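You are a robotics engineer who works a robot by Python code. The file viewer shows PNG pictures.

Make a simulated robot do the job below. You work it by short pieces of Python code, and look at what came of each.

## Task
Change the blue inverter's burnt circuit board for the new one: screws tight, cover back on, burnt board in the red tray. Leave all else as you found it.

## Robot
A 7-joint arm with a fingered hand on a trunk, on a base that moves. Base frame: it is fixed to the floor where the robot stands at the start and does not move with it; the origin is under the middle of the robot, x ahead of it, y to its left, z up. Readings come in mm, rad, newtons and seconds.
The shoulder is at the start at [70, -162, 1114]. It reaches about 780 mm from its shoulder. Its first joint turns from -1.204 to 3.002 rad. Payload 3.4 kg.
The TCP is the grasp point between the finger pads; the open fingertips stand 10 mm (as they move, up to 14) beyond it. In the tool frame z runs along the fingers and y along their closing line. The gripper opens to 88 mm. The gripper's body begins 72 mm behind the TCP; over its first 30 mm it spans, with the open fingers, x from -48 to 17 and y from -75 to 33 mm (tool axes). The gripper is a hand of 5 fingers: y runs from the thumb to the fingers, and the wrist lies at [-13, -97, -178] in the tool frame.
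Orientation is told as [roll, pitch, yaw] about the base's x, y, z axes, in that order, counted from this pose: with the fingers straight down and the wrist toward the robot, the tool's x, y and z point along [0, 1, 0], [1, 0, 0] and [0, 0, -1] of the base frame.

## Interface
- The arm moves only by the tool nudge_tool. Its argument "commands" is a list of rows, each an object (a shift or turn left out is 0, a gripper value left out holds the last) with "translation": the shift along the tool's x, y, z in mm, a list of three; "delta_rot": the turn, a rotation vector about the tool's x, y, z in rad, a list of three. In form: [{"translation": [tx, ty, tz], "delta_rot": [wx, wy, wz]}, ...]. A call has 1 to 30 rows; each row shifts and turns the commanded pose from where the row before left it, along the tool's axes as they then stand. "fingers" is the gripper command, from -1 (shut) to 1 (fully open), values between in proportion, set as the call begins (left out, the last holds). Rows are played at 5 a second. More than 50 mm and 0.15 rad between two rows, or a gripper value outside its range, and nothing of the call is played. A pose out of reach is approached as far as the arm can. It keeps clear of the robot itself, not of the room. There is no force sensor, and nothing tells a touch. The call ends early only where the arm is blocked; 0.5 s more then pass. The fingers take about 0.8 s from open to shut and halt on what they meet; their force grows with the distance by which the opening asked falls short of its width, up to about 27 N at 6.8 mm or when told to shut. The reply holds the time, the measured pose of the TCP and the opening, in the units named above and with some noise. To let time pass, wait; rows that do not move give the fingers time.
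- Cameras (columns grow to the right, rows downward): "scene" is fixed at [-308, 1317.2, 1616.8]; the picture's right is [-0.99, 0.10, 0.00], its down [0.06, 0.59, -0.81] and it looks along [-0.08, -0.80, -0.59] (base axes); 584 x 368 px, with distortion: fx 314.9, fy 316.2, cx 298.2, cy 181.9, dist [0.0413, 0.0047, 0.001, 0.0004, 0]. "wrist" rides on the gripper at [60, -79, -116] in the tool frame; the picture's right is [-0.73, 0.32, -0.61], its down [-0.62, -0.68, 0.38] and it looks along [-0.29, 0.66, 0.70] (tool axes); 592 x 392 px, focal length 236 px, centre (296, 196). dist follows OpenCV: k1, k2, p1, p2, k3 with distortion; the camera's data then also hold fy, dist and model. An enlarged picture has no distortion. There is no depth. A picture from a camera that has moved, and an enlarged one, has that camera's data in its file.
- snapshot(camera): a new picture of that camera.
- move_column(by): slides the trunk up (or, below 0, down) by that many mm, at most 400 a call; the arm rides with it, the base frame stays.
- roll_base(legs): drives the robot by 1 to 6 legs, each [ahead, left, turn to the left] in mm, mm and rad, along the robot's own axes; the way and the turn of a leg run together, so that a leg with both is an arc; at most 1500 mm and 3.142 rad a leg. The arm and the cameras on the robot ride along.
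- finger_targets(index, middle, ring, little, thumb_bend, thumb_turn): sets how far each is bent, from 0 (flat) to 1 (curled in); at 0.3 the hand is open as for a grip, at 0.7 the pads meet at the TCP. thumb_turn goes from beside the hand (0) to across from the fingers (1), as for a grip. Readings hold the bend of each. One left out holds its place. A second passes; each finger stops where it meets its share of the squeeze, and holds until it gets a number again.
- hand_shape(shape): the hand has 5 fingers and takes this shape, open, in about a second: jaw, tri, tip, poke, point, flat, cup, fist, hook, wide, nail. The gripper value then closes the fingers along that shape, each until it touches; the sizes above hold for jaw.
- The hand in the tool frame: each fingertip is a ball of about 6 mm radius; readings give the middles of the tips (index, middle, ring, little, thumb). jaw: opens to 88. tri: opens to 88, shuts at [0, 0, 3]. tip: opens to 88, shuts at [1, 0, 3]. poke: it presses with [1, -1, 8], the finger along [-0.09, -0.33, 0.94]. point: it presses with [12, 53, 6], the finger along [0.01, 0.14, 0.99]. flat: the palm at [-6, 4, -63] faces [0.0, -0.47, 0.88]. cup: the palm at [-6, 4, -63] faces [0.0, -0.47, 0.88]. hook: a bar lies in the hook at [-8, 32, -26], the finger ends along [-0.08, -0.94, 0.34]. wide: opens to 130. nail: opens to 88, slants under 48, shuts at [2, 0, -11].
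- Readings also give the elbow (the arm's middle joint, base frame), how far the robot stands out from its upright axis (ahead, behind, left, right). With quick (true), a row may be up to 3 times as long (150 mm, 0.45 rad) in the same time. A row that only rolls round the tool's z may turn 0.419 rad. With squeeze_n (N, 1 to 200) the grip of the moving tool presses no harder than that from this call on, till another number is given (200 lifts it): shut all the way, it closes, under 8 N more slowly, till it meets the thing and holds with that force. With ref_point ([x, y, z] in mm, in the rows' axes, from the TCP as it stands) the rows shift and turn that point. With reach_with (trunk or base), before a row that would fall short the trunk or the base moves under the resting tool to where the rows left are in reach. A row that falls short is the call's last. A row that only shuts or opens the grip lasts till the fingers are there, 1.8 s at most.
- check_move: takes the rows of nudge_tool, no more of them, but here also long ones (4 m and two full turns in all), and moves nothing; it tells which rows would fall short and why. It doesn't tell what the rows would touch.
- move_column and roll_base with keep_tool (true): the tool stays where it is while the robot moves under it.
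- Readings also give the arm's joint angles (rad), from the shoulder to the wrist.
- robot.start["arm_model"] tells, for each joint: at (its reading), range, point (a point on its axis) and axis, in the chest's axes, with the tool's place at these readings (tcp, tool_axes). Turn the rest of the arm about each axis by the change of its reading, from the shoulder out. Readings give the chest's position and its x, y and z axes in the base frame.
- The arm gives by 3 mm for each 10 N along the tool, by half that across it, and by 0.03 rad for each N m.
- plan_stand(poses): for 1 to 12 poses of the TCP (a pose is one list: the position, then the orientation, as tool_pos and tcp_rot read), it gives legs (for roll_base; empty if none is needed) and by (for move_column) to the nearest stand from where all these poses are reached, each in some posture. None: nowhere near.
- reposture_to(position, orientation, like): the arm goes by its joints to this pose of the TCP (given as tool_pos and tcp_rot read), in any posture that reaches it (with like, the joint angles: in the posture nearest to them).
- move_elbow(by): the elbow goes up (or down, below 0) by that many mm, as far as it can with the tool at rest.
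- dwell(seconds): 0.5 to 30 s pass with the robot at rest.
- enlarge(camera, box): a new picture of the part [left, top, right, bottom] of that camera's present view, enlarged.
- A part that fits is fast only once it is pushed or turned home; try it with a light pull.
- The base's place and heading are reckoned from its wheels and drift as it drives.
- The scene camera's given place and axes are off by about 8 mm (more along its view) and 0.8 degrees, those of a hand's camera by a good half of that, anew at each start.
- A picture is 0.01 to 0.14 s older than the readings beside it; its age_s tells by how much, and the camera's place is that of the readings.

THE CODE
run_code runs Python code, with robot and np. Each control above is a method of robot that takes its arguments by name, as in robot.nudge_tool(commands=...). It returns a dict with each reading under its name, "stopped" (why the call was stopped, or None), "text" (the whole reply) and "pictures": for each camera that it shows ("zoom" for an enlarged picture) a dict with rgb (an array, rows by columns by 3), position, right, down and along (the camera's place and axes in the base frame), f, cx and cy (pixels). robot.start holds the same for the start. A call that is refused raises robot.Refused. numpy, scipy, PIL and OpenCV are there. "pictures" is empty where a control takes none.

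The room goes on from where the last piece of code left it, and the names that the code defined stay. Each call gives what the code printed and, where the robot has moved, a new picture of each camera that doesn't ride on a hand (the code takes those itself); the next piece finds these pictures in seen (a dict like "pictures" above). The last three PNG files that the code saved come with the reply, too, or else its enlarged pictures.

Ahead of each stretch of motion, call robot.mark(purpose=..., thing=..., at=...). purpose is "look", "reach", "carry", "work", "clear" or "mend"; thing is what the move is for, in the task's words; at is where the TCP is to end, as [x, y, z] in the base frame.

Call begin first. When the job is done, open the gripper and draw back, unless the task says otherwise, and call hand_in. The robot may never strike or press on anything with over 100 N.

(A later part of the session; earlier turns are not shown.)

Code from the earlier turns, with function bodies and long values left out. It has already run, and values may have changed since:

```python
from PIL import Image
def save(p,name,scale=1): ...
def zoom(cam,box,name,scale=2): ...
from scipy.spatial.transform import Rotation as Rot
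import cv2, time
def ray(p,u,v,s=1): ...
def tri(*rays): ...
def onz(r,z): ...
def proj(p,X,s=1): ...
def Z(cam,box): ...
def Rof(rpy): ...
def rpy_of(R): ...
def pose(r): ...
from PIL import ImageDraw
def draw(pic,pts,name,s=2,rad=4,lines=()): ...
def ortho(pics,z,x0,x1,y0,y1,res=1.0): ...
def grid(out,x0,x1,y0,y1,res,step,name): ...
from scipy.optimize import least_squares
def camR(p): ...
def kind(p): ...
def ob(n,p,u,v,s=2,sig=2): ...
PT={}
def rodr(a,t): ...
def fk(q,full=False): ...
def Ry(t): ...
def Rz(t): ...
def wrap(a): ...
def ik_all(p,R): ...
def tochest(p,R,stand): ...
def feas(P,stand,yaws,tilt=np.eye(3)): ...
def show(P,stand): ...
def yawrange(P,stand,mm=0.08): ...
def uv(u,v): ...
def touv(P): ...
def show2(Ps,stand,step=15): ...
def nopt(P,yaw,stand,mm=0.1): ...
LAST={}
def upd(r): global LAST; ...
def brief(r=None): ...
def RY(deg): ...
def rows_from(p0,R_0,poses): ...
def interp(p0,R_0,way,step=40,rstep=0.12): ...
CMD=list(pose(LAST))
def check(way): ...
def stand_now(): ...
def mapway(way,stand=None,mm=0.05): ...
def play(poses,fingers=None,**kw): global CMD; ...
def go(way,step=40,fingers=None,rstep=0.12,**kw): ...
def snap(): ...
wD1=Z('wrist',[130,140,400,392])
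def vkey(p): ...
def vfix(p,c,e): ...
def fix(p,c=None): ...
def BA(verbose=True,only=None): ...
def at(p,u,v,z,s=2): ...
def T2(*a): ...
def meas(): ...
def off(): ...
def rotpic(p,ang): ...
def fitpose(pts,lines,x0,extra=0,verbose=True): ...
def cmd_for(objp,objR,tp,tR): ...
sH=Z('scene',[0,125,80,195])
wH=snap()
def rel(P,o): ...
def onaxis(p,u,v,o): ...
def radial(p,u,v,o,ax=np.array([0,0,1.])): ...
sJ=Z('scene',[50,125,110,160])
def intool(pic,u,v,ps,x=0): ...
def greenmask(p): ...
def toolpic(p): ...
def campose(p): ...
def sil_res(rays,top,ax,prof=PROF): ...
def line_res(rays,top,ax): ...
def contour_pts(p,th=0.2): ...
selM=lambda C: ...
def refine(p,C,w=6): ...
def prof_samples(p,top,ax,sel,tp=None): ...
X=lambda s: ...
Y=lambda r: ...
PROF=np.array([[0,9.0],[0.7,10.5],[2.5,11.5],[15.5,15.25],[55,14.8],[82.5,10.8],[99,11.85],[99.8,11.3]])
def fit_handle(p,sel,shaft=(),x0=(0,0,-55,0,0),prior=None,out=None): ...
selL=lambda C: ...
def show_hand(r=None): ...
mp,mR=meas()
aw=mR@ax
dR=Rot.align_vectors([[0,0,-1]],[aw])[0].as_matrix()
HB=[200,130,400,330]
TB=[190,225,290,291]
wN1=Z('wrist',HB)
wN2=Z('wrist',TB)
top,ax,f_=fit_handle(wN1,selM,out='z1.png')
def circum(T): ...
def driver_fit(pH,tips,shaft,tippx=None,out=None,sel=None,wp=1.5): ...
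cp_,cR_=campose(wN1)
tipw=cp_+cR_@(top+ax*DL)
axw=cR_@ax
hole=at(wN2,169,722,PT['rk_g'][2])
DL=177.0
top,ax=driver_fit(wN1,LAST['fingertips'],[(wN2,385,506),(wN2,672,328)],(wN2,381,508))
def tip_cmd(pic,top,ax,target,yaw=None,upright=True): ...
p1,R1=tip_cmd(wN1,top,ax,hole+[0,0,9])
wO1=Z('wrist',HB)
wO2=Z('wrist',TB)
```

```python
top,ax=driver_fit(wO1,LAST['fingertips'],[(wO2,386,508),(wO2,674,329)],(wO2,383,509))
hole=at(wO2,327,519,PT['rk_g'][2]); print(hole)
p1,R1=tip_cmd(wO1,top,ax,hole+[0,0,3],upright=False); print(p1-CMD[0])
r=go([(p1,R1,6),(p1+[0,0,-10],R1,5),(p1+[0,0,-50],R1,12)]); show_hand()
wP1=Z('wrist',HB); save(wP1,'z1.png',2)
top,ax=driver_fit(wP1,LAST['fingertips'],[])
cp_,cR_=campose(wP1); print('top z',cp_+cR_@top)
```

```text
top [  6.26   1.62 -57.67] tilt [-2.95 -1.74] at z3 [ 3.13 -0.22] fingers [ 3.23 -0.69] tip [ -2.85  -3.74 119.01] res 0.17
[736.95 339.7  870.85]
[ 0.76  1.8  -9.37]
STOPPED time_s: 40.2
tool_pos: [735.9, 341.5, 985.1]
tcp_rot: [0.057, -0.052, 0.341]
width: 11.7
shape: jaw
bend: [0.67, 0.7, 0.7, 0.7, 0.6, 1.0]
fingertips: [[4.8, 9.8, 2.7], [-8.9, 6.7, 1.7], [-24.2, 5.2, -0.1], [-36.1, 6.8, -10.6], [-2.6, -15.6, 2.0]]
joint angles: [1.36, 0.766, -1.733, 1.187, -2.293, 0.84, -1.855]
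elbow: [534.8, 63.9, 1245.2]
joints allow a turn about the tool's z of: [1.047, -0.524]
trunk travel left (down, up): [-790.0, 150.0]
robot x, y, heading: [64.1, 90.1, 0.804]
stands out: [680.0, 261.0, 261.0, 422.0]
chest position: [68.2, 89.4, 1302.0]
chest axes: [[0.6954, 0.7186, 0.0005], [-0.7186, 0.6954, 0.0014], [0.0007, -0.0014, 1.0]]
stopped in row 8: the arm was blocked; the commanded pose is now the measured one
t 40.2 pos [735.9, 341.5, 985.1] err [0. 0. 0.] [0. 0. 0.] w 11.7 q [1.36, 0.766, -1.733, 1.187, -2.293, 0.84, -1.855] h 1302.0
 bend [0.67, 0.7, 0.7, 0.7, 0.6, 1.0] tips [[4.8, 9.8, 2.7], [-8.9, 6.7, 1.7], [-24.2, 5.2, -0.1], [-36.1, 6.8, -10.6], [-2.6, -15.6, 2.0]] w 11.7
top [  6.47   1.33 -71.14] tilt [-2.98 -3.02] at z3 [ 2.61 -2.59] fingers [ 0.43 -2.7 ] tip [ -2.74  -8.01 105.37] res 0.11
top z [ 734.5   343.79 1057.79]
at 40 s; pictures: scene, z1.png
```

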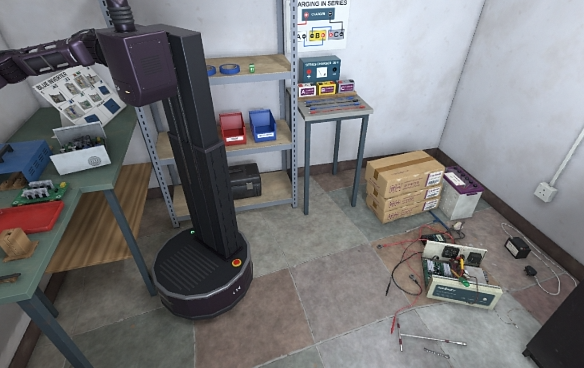

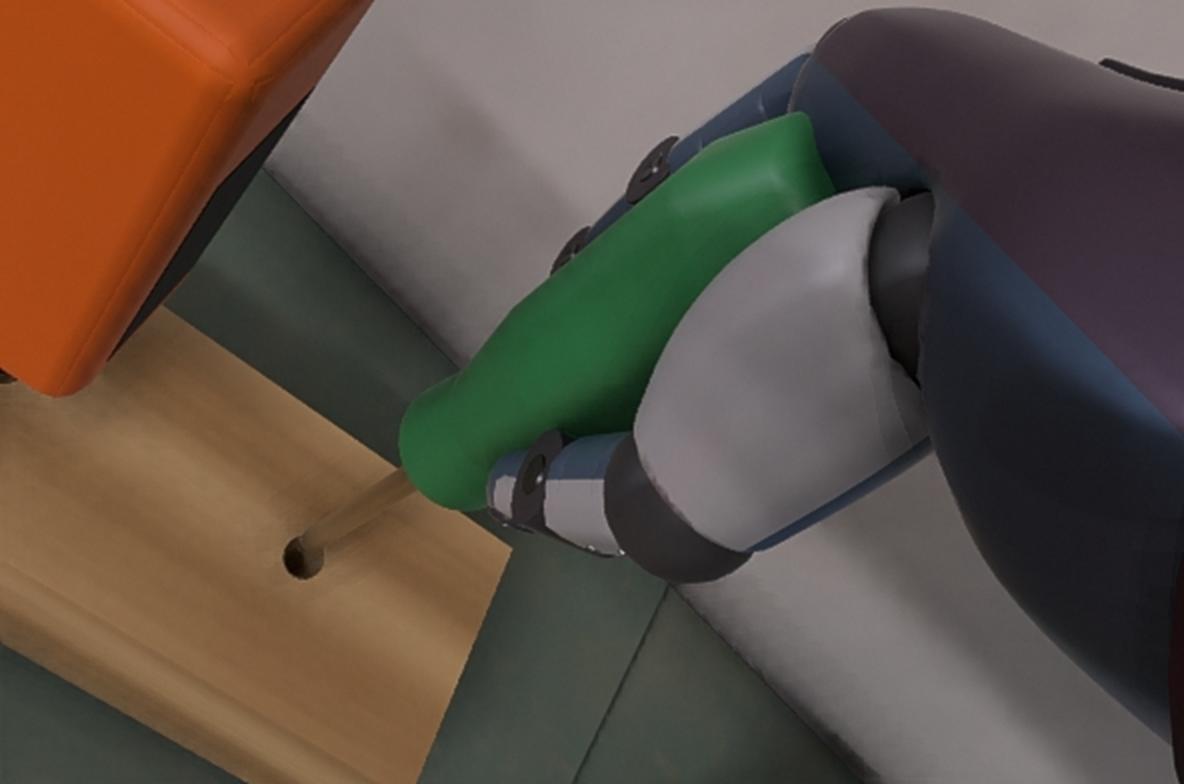

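```python
wP2=Z('wrist',TB); save(wP2,'z2.png',2)
wP3=Z('wrist',[222,244,272,277]); save(wP3,'z1.png',2); print(wP3['f'],wP2['f'])
print(at(wP1,512,548,PT['rk_FR'][2]),PT['rk_FR'],at(wO1,472,538,PT['rk_FR'][2]),at(wP1,304,557,PT['rk_g'][2]))
```

```text
2794.6 1397.3
[788.78 302.45 869.18] [787.63 300.58 869.18] [787.38 301.34 869.18] [737.94 340.99 870.85]
at 40 s; pictures: z2.png, z1.png
```

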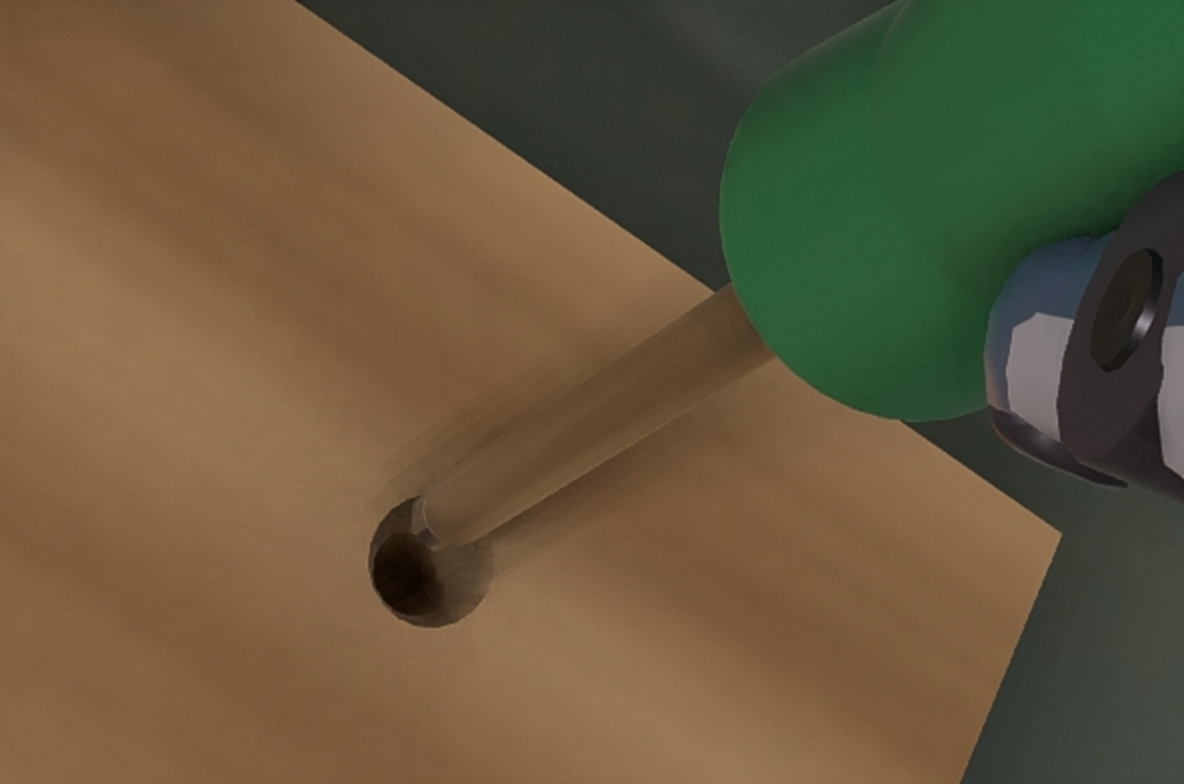

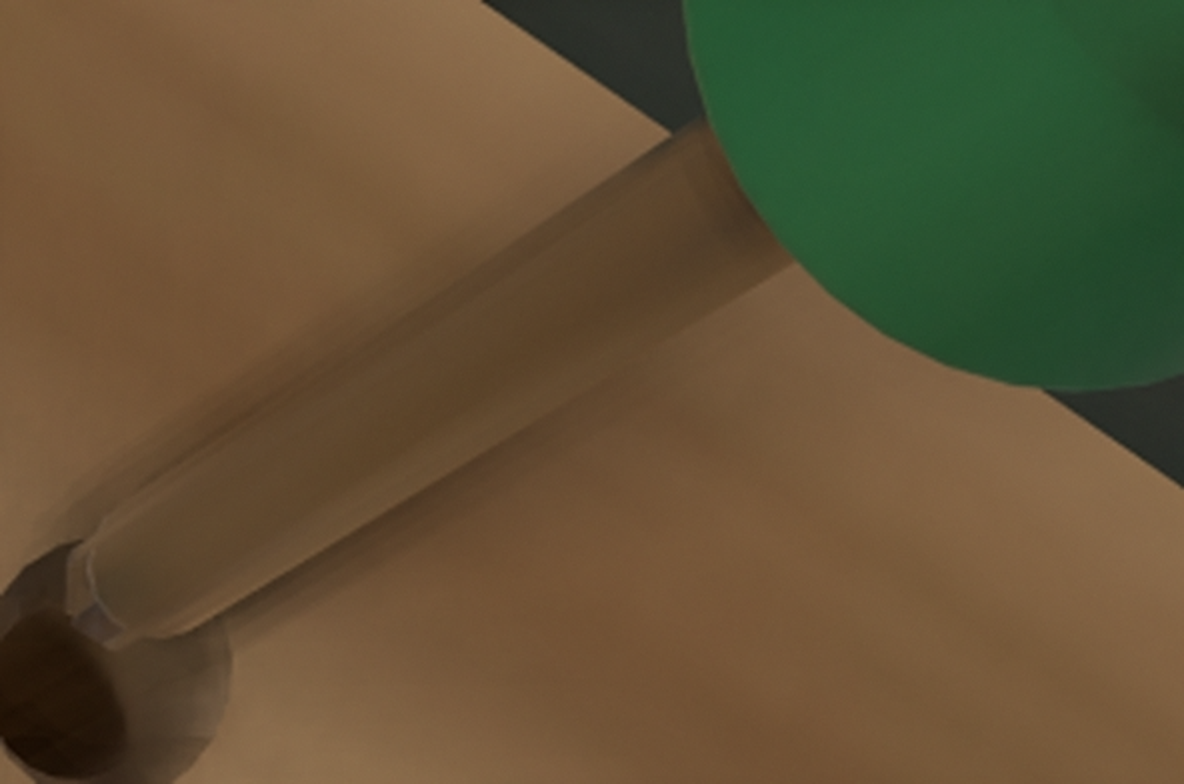

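```python
print(at(sJ,318,418,822),at(sJ,318,418,826))
SC={'FR':at(sJ,318,418,824)}
A_=np.array([np.cos(np.radians(22.4)),np.sin(np.radians(22.4)),0]);B_=np.array([-A_[1],A_[0],0])
SC['FL']=SC['FR']+81.3*B_; SC['NL']=SC['FL']-136*A_
print(SC)
sn=stand_now()
for h in (1250,1330,1400):
    print(h); show2([SC[k]+[0,0,106] for k in ('FR','FL','NL')]+[(735,-145,920)],(sn[0],sn[1],sn[2],h),step=20)
```

```text
[ 630.82 -164.96  822.  ] [ 625.98 -157.46  826.  ]
{'FR': array([ 628.4 , -161.21,  824.  ]), 'FL': array([597.42, -86.05, 824.  ]), 'NL': array([ 471.68, -137.87,  824.  ])}
1250
 -180 ........................ | bbb..................... | bbb##................... | ........................
 -160 ........................ | bbbb.................... | bbb##................... | ........................
 -140 ###..................... | ##bb.................... | bbb##................... | ........................
 -120 ####.................... | ##bbb................... | bbbbb................... | ........................
 -100 #####................... | ##bbb................... | ##bbb................... | ........................
  -80 ######.................# | bbb##................... | ##bb.................... | ......#...............##
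  -60 b######................a | bb####.................a | ........................ | #########............###
  -40 .#########.............. | bb#####................. | ........................ | ############.........aaa
  -20 .aaa#########........... | .aaa######.............. | ........................ | .##############.......##
    0 bb#aa########a.......... | baaaaa#######........... | ###aaa.....#a........... | #############aaa........
   20 ###b##aaaaaaa#.......... | bb#aa######aaa.......... | ####a#.....a#........... | ###bb##aaaa#####........
   40 ####b########........... | bbbbbaaaa#####.......... | bbbbb#.....##........... | ###bbb#########.........
   60 ###bbb######............ | ####b########........... | bb#bb##....#............ | ....bb#######...........
   80 ##bbb#####.............. | ###bb######............. | b#bb####................ | ........................
  100 #bbbb##................. | ##bbb#####.............. | bbbb#####............... | ........................
  120 ........................ | #bbbb###................ | bbb#####................ | ........................
  140 ........................ | bbbb#................... | bbb####................. | ........................
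  160 ........................ | bbb#.................... | bb####.................. | ........................
1330
 -180 ........................ | ........................ | bb####.................. | ........................
 -160 ........................ | ........................ | .bb###.................. | ........................
 -140 ........................ | ........................ | .b###................... | ........................
 -120 ....#................... | ........................ | .###b................... | ........................
 -100 .....#.................# | ........................ | .##bb..................# | ...####...............##
  -80 ..#####...............## | .....#................## | .#bb..................## | ....#####...........####
  -60 .#####.#............##aa | .....................##a | .bbb................#aa# | ....#######.......######
  -40 .#####..##aaa......aaa## | ..####.#............aaa# | ..a..................aaa | ....########aaaaaaaa#aaa
  -20 .aaaaa..######aaaaa..aaa | ..aaa...aaaaaaa......aaa | aa........aaaaaaa....... | ....##########aaaaaaaaa#
    0 bb#aaa######aaaa#....... | baaaaa..######aaa....... | ##........##aa##........ | ....########aaaa##aaaaaa
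   20 ##bb##aaaaa#####........ | b###aa...##aaa##........ | ##........a####......... | ...#b###############aa.a
   40 ####b..########......... | bbbbba...######......... | ##...##...####.......... | ..#bbb############......
   60 ###....######........... | ####b#..######.......... | bb#bb##...##............ | ........................
   80 ..bbb######............. | ###bb..#####............ | b#bb#####.#............. | ........................
  100 .bbbb##................. | ..bb..####.............. | bbbb######.............. | ........................
  120 ........................ | ....####................ | bbb#####................ | ........................
  140 ........................ | ....##.................. | bb####.................. | ........................
  160 ........................ | ........................ | bb####.................. | ........................
1400
 -180 ........................ | ..b..................... | ..b###.................. | ........................
 -160 ........................ | ...b.................... | ...###.................. | ........................
 -140 ..##.................... | ...bb................... | ...###.................. | ........................
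 -120 ..####.................. | ...bbb.................. | ...#bb.................# | ........................
 -100 ...####..............### | ....b#.................# | ...bb.................## | ........................
  -80 ...#####...........##### | ....##...............### | ...bb..............##### | ..##########aaaa########
  -60 ...######aa.....a######a | ....###............##### | ....a...........aa##.aaa | ..#########aaaaaa#######
  -40 ...####aaaaaaaaaaaaaaaa# | ...###aaaaaaaaaaaaaa#aa# | ..aa...aaaaaaaaaaaa.aaaa | ..#########aaaaaaaa###aa
  -20 ..aaaaaaaaaaaaaaaaaaaaaa | ...aaaaaaaaaaaaaaaaaaaaa | a.......aaaaaaaaaaaaaaaa | ..###########aaaaaaaaaaa
    0 ..##aaa#####aaa####aaaaa | ...aaaaaaaa###aaaaaaaaaa | .........a#aaa#####..... | .##b######aaaaa###aaaaaa
   20 .#bbb#aa###########..... | ..###aa###aaa######..... | .........a######........ | ####bb##############aaaa
   40 ####bb###########....... | ..bbbb###########....... | .........######......... | ........................
   60 ###bbb#########......... | ..##bb#########......... | ........#####........... | ........................
   80 ##bbbb######............ | .##bb########........... | ........####............ | ........................
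  100 ........................ | .#bbb######............. | b......###.............. | ........................
  120 ........................ | .bbb####................ | .bb..####............... | ........................
  140 ........................ | .bbb.................... | .b######................ | ........................
  160 ........................ | ........................ | ..#####................. | ........................
at 40 s; pictures: none, as the robot has not moved
```

```python
top,ax=driver_fit(wP1,LAST['fingertips'],[(wP2,442,518),(wP2,753,320)],(wP2,437,521))
DRV=[top.copy(),ax.copy()]
def drv_pose(tip,yaw,drv=None):
    """TCP pose with the driver upright, its tip at tip, the hand at this yaw (deg)"""
    top,ax=drv or DRV
    R_=RY(yaw)@Rot.align_vectors([[0,0,1]],[ax])[0].as_matrix()
    return np.array(tip,float)-R_@(top+ax*DL),R_
robot.mark(purpose='carry',thing='green screwdriver',at=[597,-86,1020])
way=[(CMD[0]+[0,0,40],CMD[1],20),drv_pose((700,250,935),18),drv_pose((620,20,930),15),drv_pose((590,-80,915),10)]
check(way)
r=go(way,step=40); show_hand()
wQ=snap(); save(wQ,'w.png',2)
wQ1=Z('wrist',HB); wQ2=Z('wrist',[130,215,330,347]); save(wQ2,'z2.png',2)
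sQ=Z('scene',[45,100,115,150]); save(sQ,'z3.png',2)
```

```text
top [  7.01   0.26 -70.7 ] tilt [-3.52 -2.27] at z3 [ 2.46 -2.67] fingers [ 0.43 -2.7 ] tip [ -3.88  -6.75 105.83] res 0.14
every row is in reach
fingertips at the last pose, as now bent (base frame): [[604.0, -75.0, 1015.0], [603.0, -89.0, 1015.0], [604.0, -105.0, 1016.0], [608.0, -117.0, 1026.0], [580.0, -87.0, 1015.0]]
t 43.8 pos [592.4, -83.4, 1017.6] err [-0.57 -1.24 -3.45] [ 0.11 -0.47  0.1 ] w 10.7 q [1.307, 2.164, -1.923, 2.166, -2.546, 0.541, -1.888] h 1303.9
 bend [0.65, 0.7, 0.7, 0.7, 0.61, 1.0] tips [[5.7, 11.7, 3.6], [-8.6, 7.2, 2.1], [-24.2, 5.2, -0.1], [-36.1, 6.8, -10.6], [-3.2, -15.0, 2.1]] w 10.7
at 44 s; pictures: scene, w.png, z2.png, z3.png
```

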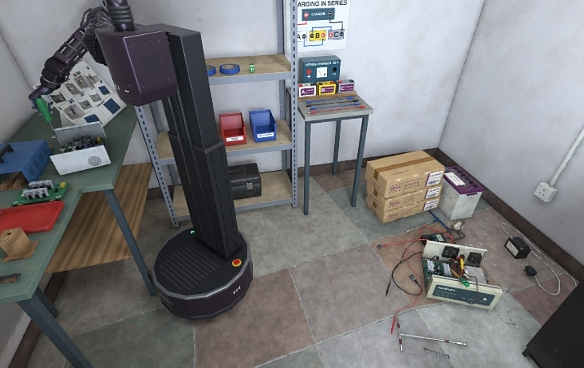

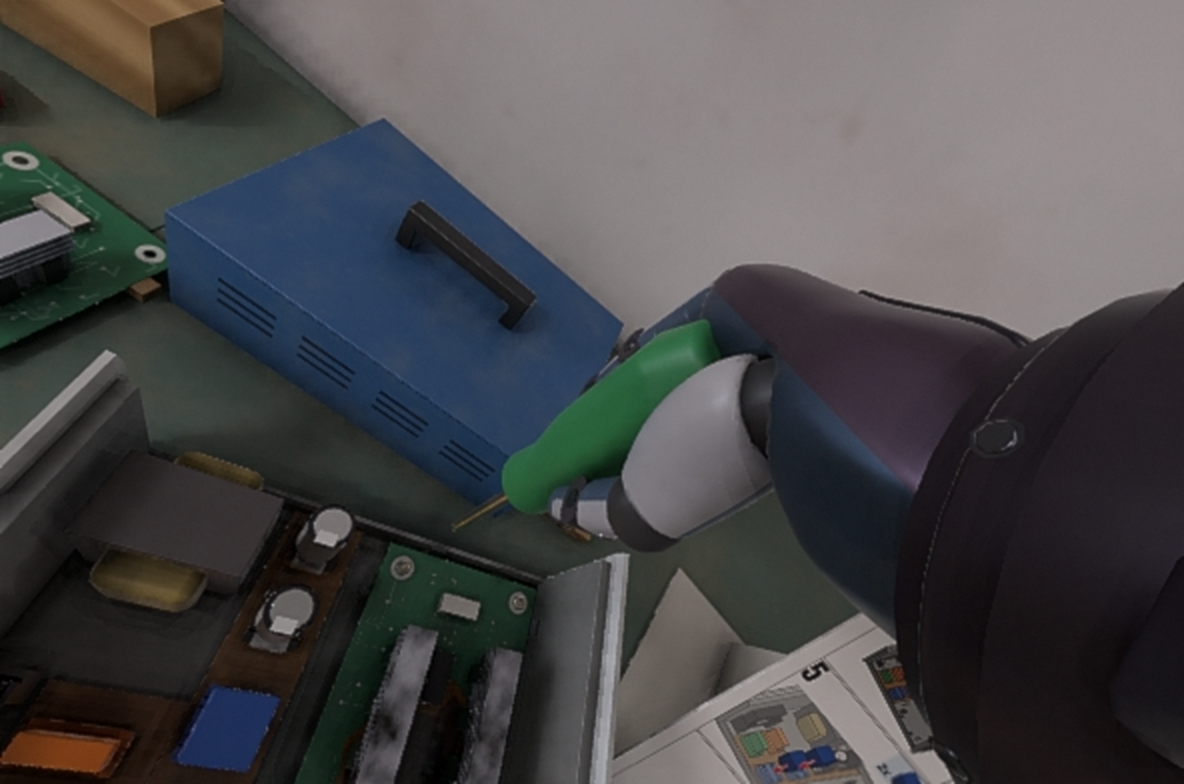

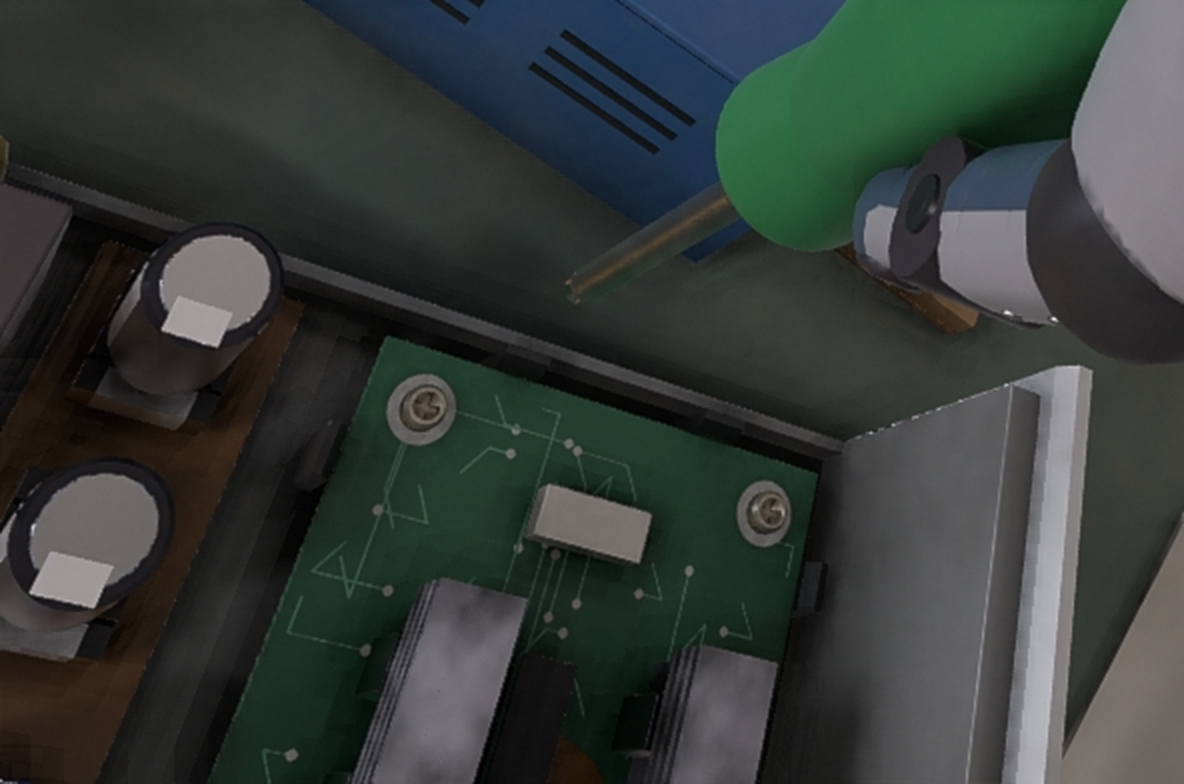

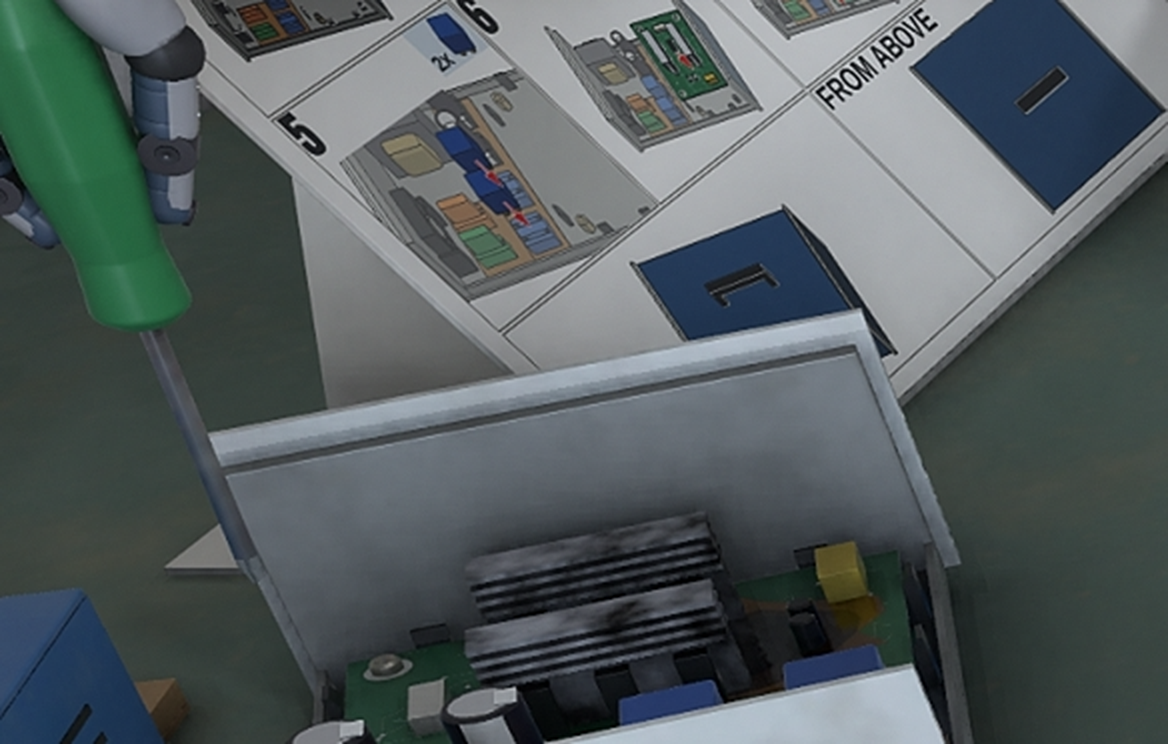

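```python
wQ3=Z('wrist',[185,252,275,312]); save(wQ3,'z1.png',2)
sQ2=Z('scene',[45,118,80,148]); save(sQ2,'z2.png',2)
wQ4=Z('wrist',[0,40,200,200]); save(wQ4,'z3.png',2)
```

```text
at 44 s; pictures: z1.png, z2.png, z3.png
```

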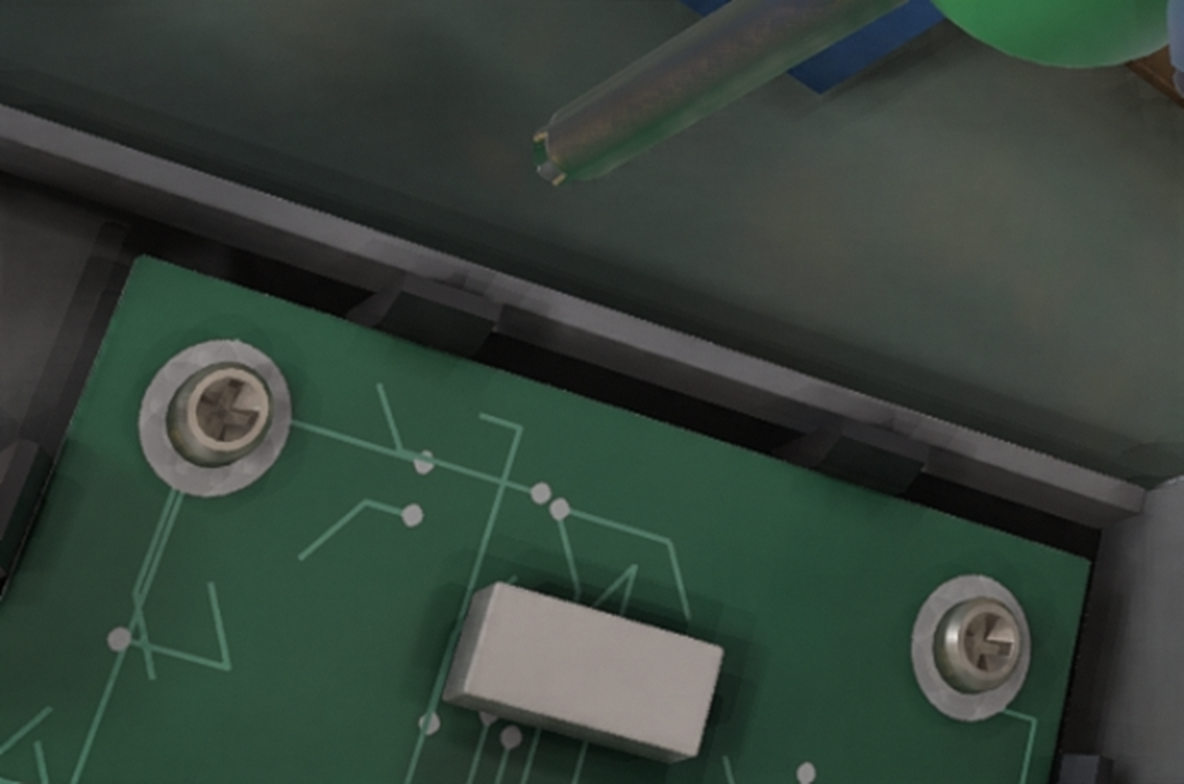

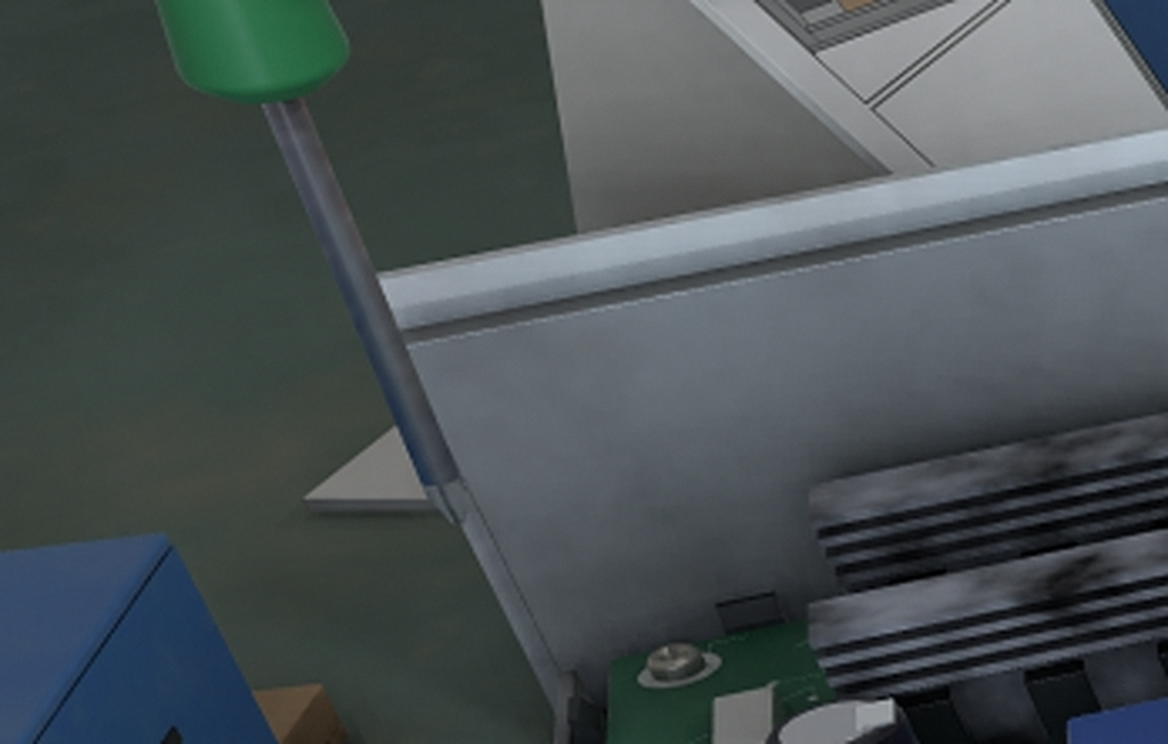

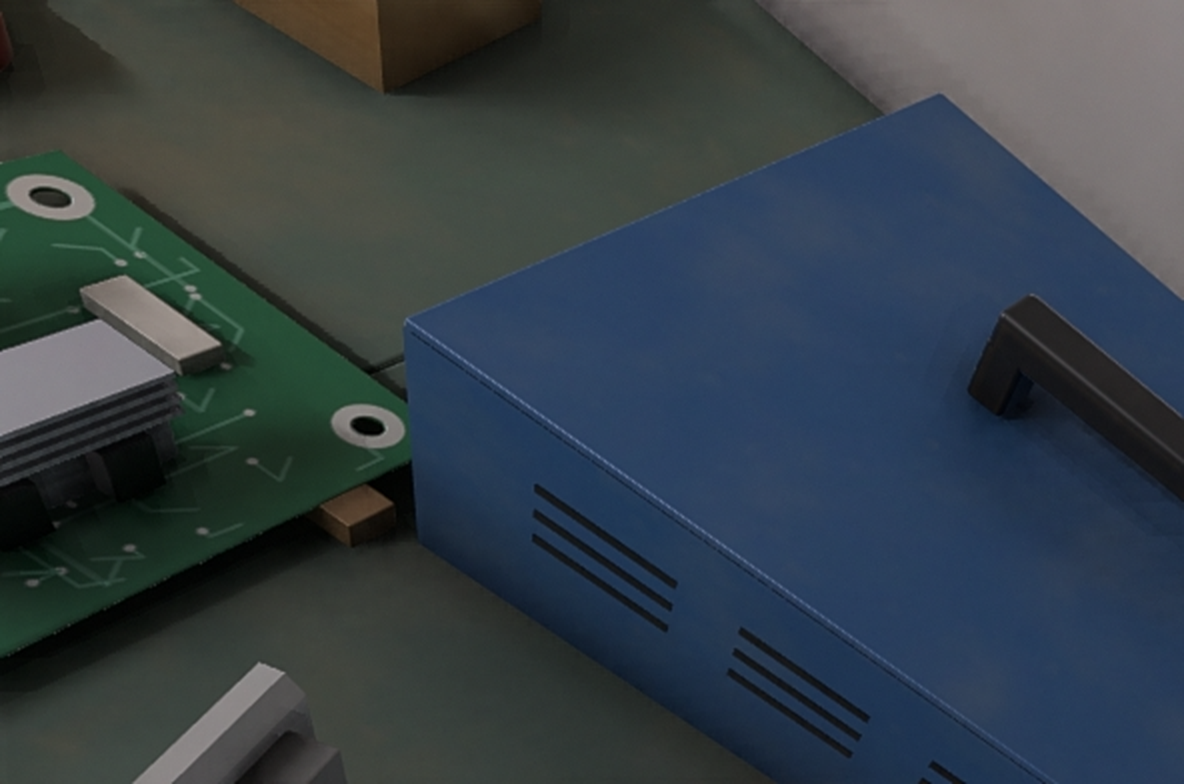

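```python
for n,a in [('nb_hFL',(wQ4,50,197)),('nb_hFR',(wQ4,368,426)),('rk_bNR',(wQ4,385,92)),('case_tf',(wQ4,261,663)),('nb_cFL',(wQ4,58,151)),
 ('ob_pFR',(wQ3,971,647)),('ob_pFR',(sQ2,679,670)),('ob_sFR',(wQ3,988,638)),('ob_sFR',(sQ2,675,657)),('ob_cFR',(wQ3,1092,561)),('ob_cFR',(sQ2,611,660)),
 ('case_tR',(wQ2,1093,371)),('case_tR',(sJ,51,110)),('leg',(wQ,680,568)),('leg',(sQ2,303,498)),('leg',(wD1,913,432)),
 ('cv_NL',(wQ4,407,320)),('cv_NL',(sH,235,487)),('cv_FL',(wQ4,941,93)),('cv_FL',(wH,395,171))]: ob(n,*a,sig=(3 if a[0] in (sQ2,sJ) else 2) if False else 2.5)
BA(True,only=['ob_','case','leg','cv_','nb_h'])
zb=PT['ob_pFR'][2]
pFL=at(wQ3,215,417,zb); print('FL pad',pFL,np.linalg.norm(pFL-PT['ob_pFR']),np.linalg.norm(PT['nb_hFL']-PT['nb_hFR']))
print('FL top',at(wQ3,228,409,PT['ob_sFR'][2]))
X,e=T2((wQ3,557,156),(sQ2,459,520)); fq=fix(wQ3); tq=toolpic(wQ3)
def w2t(X,pic): 
    f_=fix(pic);t_=toolpic(pic); return np.array(t_['position'])+camR(t_)@camR(f_).T@(X-f_['position'])
print('tip',X,e,w2t(X,wQ3))
X,e=T2((wQ3,578,146),(sQ2,441,484)); print('shaft end',X,e,w2t(X,wQ3))
top,ax=driver_fit(wQ1,LAST['fingertips'],[(wQ3,570,150),(wQ3,800,21)],(wQ3,557,156))
```

```text
scene [ 3.25 -0.77 27.42] [-0.26  0.6   0.08] wrist [ 3.9  5.3 -5.9] [-0.26 -0.5  -0.14] sd [0.88 0.9  1.98] [0.12 0.14 0.12]
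 view [  54.3  338.  1363.1] [-0.01 -0.3  -0.15] [-0.02  0.02 -0.01]
 view [ 167.6  181.1 1176.6] [-1.48 -0.74 -0.3 ] [-0.06 -0.02  0.09]
 view [ 436.4  304.3 1171.3] [0.86 0.34 0.14] [ 0.03 -0.04 -0.  ]
 view [ 437.2  -66.7 1079.9] [ 0.03 -0.39  0.52] [-0.01 -0.01 -0.01]
 view [ 482.5  152.  1137.5] [-0.26 -0.09 -0.34] [ 0.04  0.02 -0.  ]
 view [ 503.  -46. 1134.] [-1.23  0.07 -0.39] [-0.02  0.06  0.02]
 view [ 630.2  285.1 1151.1] [0.1  0.37 0.32] [ 0.01 -0.02  0.01]
 view [ 662.1   81.7 1031.1] [ 0.07 -0.06  0.03] [-0. -0. -0.]
case_bf [557.16  75.21 807.97] [1.0, 0.6, 0.2, 0.7]
case_bn [382.78   1.16 808.14] [0.5, 0.3, 0.5]
case_tR [ 663.43 -176.34  899.27] [0.2, 0.2]
case_tf [557.45  74.88 901.41] [0.5, 1.1, 1.1, 0.7, 0.4, 0.1, 0.3]
cv_FL [816.59 175.06 879.9 ] [0.2, 0.2]
cv_NL [629.78 142.61 881.51] [0.2, 0.3]
leg [ 761.34 -280.84  801.43] [0.1, 0.0, 0.1]
nb_hFL [626.36 249.93 811.9 ] [0.2, 0.8, 0.4, 0.2, 0.5, 0.5, 0.4, 0.2]
nb_hFR [637.21 169.42 812.05] [0.8, 0.8, 0.2, 0.5, 0.3]
nb_hNL [491.67 231.48 812.31] [0.3, 0.4, 0.7, 0.1, 0.5]
ob_cFR [ 640.61 -162.29  824.01] [0.1, 0.2]
ob_pFR [ 624.87 -155.58  824.74] [0.3, 0.6]
ob_sFR [ 625.46 -155.86  827.32] [0.6, 1.2]
FL pad [593.56 -80.83 824.74] 81.04186844347801 81.2349457041384
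FL top [594.   -81.01 827.32]
tip [601.48 -80.89 897.11] [0.3, 0.3] [ -5.95   2.08 121.01]
shaft end [600.53 -80.5  904.53] [0.3, 0.3] [ -4.96   1.57 113.6 ]
top [ 103.78 -114.81 -202.53] tilt [-21.56  18.08] at z3 [ 14.99 -40.36] fingers [ 2.14 -1.95] tip [ 37.17 -58.96 -48.34] res 0.0
at 44 s; pictures: none, as the robot has not moved
```

```python
def contour_pts(p,th=0.2,seed=None):
    a=cv2.GaussianBlur(np.asarray(p['rgb']).astype(np.float32),(0,0),0.7)
    m=cv2.resize(greenmask(p),None,fx=2,fy=2,interpolation=cv2.INTER_CUBIC)>th
    cs,_=cv2.findContours(m.astype(np.uint8),cv2.RETR_EXTERNAL,cv2.CHAIN_APPROX_NONE)
    seed=seed or SEED
    cs=[c for c in cs if cv2.pointPolygonTest(c,seed,False)>=0]
    return cs[0][:,0,:].astype(float)
SEED=(560,380)
sQ3=Z('scene',[25,85,80,140]); save(sQ3,'z3.png',2)
wsel=lambda C:((C[:,1]<-0.78*(C[:,0]-400)+490)&(C[:,0]<790))|(C[:,0]<470)
C1,g=refine(wQ1,contour_pts(wQ1)); C1=C1[wsel(C1)&(g>2.5)][::8]
im=Image.fromarray(np.asarray(wQ1['rgb']).astype(np.uint8)).resize((1184,784),Image.LANCZOS); d=ImageDraw.Draw(im)
for u,v in C1: d.ellipse([u-1.5,v-1.5,u+1.5,v+1.5],fill='yellow')
im.save('z1.png')
```

```text
at 44 s; pictures: z3.png, z1.png
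```

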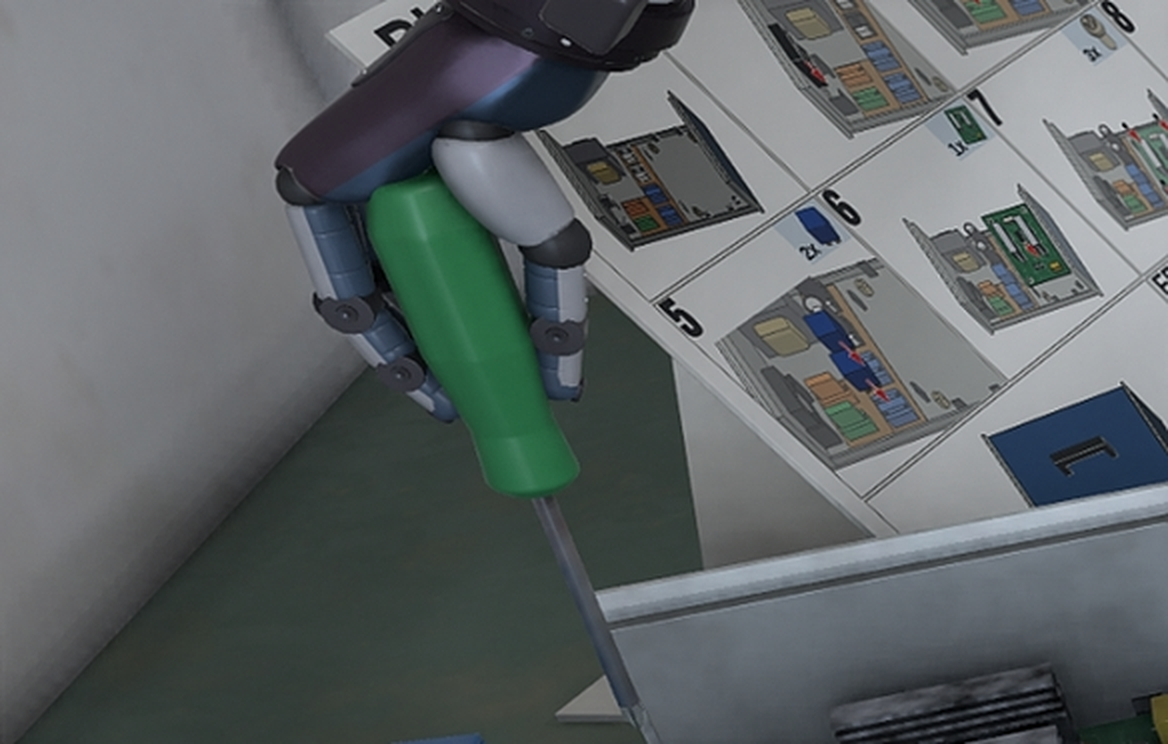

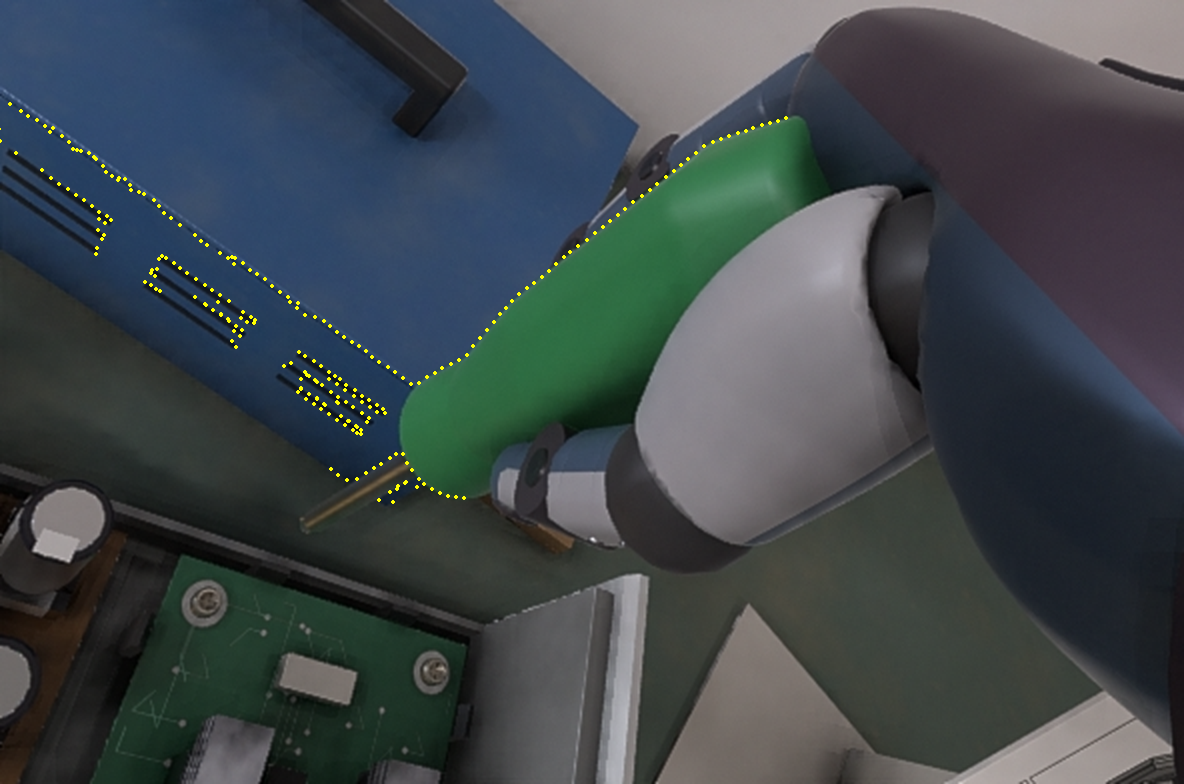

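```python
def greenmask(p):
    a=cv2.GaussianBlur(np.asarray(p['rgb']).astype(np.float32),(0,0),0.7); m=np.maximum(a[...,0],a[...,2]); g_=a[...,1]
    return (g_-m)/(g_+m+10)
def contour_pts(p,th=0.14,seed=None):
    m=cv2.resize(greenmask(p),None,fx=2,fy=2,interpolation=cv2.INTER_CUBIC)>th
    m=cv2.morphologyEx(m.astype(np.uint8),cv2.MORPH_OPEN,np.ones((5,5),np.uint8))
    cs,_=cv2.findContours(m,cv2.RETR_EXTERNAL,cv2.CHAIN_APPROX_NONE)
    cs=[c for c in cs if cv2.pointPolygonTest(c,seed or SEED,False)>=0]
    return cs[0][:,0,:].astype(float)
def ray_t(pic,u,v,wpic):
    """ray of any picture in the tool frame of the moment of wpic"""
    if kind(pic)=='wrist': return ray(toolpic(pic),u,v,2)
    o,d=ray(fix(pic),u,v,2); M=camR(toolpic(wpic))@camR(fix(wpic)).T
    return w2t(o,wpic),M@d
C1,g=refine(wQ1,contour_pts(wQ1)); C1=C1[wsel(C1)&(g>2.5)][::8]
C2,g=refine(sQ3,contour_pts(sQ3,seed=(470,330))); C2=C2[(g>2.5)&(C2[:,1]>240)][::8]
rays=[ray_t(wQ1,u,v,wQ1) for u,v in C1]+[ray_t(sQ3,u,v,wQ1) for u,v in C2]
sr=[ray_t(wQ3,570,150,wQ1),ray_t(wQ3,800,21,wQ1),ray_t(sQ2,441,484,wQ1),ray_t(sQ2,283,104,wQ1)]
def res(x):
    ax=np.array([x[3],x[4],1]);ax/=np.linalg.norm(ax)
    rs=rays[:len(C1)]+[(o+x[5:8],d) for o,d in rays[len(C1):]]; s_=sr[:2]+[(o+x[5:8],d) for o,d in sr[2:]]
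    return np.r_[sil_res(rs,x[:3],ax,PROF),3*line_res(s_,x[:3],ax),x[5:8]*0.5]
s=least_squares(res,[3,0,-68,-0.05,0,0,0,0],loss='cauchy',f_scale=0.25,x_scale=[1,1,1,.01,.01,1,1,1])
top=s.x[:3]; ax=np.array([s.x[3],s.x[4],1]);ax/=np.linalg.norm(ax)
print(top,np.degrees(ax[:2]),s.x[5:],np.median(abs(s.fun)),s.fun[-7:-3])
def along(r_,sh=0): 
    o,d=r_; return np.linalg.lstsq(np.array([ax,-d]).T,o+sh-top,rcond=None)[0][0]
print('tip s scene',along(ray_t(sQ2,459,520,wQ1),s.x[5:]),'shaft end',along(ray_t(sQ2,441,484,wQ1),s.x[5:]),'wrist',along(ray_t(wQ3,557,156,wQ1)))
print('at z3',top+ax*((3-top[2])/ax[2]),circum(LAST['fingertips']))
top1,ax1=driver_fit(wQ1,LAST['fingertips'],[(wQ3,570,150),(wQ3,800,21)],None,sel=wsel)
```

```text
[  7.65  -3.51 -73.19] [-2.78  0.36] [-0.11 -2.67 -4.78] 0.11743297344916392 [3.86 3.83 0.03 0.59]
tip s scene 187.8670870681048 shaft end 180.5639838934864 wrist 179.59666296589333
at z3 [ 3.95 -3.03  3.  ] (array([ 2.14, -1.95]), np.float64(14.103088127306107))
top [  6.69  -0.95 -71.52] tilt [-2.5  -0.71] at z3 [ 3.44 -1.88] fingers [ 2.14 -1.95] tip [ -1.02  -3.15 105.3 ] res 0.09
at 44 s; pictures: none, as the robot has not moved
```

```python
DL=189.8
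tipT=np.array([-5.95,2.08,121.0]); topT=np.array([7.8,-0.8,-68.3]); axT=(tipT-topT)/np.linalg.norm(tipT-topT); DRV=[tipT-axT*DL,axT]
SC={'FL':np.array([593.7,-80.9,827.6]),'FR':np.array([625.0,-155.6,827.6])}
u_=(SC['FL']-SC['FR'])/np.linalg.norm(SC['FL']-SC['FR']); print(np.degrees(np.arctan2(-u_[0],u_[1])))
SC['NL']=SC['FL']-136*np.array([u_[1],-u_[0],0])
def chk(poses):
    r=robot.check_move(commands=rows_from(*CMD,poses)); print(r['text'].split('\n')[0]); return r
S=SC['FL']
for y0,y1 in ((-67.5,112.5),(-90,112.5),(-67.5,150),(-157.5,112.5)):
    pre=[drv_pose(S+[0,0,70-60*k/6],10+(y0-10)*k/6) for k in range(1,7)]
    r=chk(pre+[drv_pose(S-[0,0,3],y) for y in np.linspace(y0,y1,24)])
print(r.keys())
mapway([drv_pose(S-[0,0,3],y) for y in np.arange(-160,180,15)])
```

```text
22.73414073627498
every row is in reach
every row is in reach
would fall short: row 29, 30 (row 29: joint 1, 5 at its end (1 is at the shoulder); short by 2.0 mm and 0.175 rad; another posture of the arm reaches the last pose; with reach_with the robot looks for a place from which the rows are in reach)
every row is in reach
dict_keys(['stopped', 'text', 'every row is in reach', 'fingertips at the last pose, as now bent (base frame)', 'pictures'])
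[593. -78. 946.] [   4.    1. -160.] ............................................
[592. -78. 946.] [   4.    1. -145.] ...bbbbb....................................
[592. -79. 946.] [   4.    1. -130.] ..bbbbbbbb..................................
[591. -79. 946.] [   4.    1. -115.] .bbbbbbbbb..................................
[591. -80. 946.] [   4.    1. -100.] bbbbbbbbbb..................................
[591. -81. 946.] [  4.   1. -85.] bbbbbbbbbbb.................................
[591. -82. 946.] [  4.   1. -70.] #bbbbbbb###.................................
[591. -82. 946.] [  4.   1. -55.] #bbbbb#######...............................
[592. -83. 946.] [  4.   1. -40.] a.bbb##########.#...........................
[592. -83. 946.] [  4.   1. -25.] ...aaaaaaa##############....................
[593. -84. 946.] [  4.   1. -10.] ...aaaaaaaaa################................
[594. -84. 946.] [4. 1. 5.] bbb##aaaaaaa###############aa...............
[594. -84. 946.] [ 4.  1. 20.] bbbb####aa###########aaaaaaa#...............
[595. -83. 946.] [ 4.  1. 35.] ####bbbb#aaaaaaaaaa#########................
[596. -83. 946.] [ 4.  1. 50.] #######bb##################.................
[596. -82. 946.] [ 4.  1. 65.] ######bbbb###############...................
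[596. -82. 946.] [ 4.  1. 80.] #####bbbb##############.....................
[597. -81. 946.] [ 4.  1. 95.] ###bbbbbb###########........................
[596. -80. 946.] [  4.   1. 110.] ##bbbbbb####.####...........................
[596. -79. 946.] [  4.   1. 125.] .bbbbbb#######..............................
[596. -79. 946.] [  4.   1. 140.] ....bb##..##................................
[595. -78. 946.] [  4.   1. 155.] ............................................
[594. -78. 946.] [  4.   1. 170.] ............................................
at 44 s; pictures: scene
```

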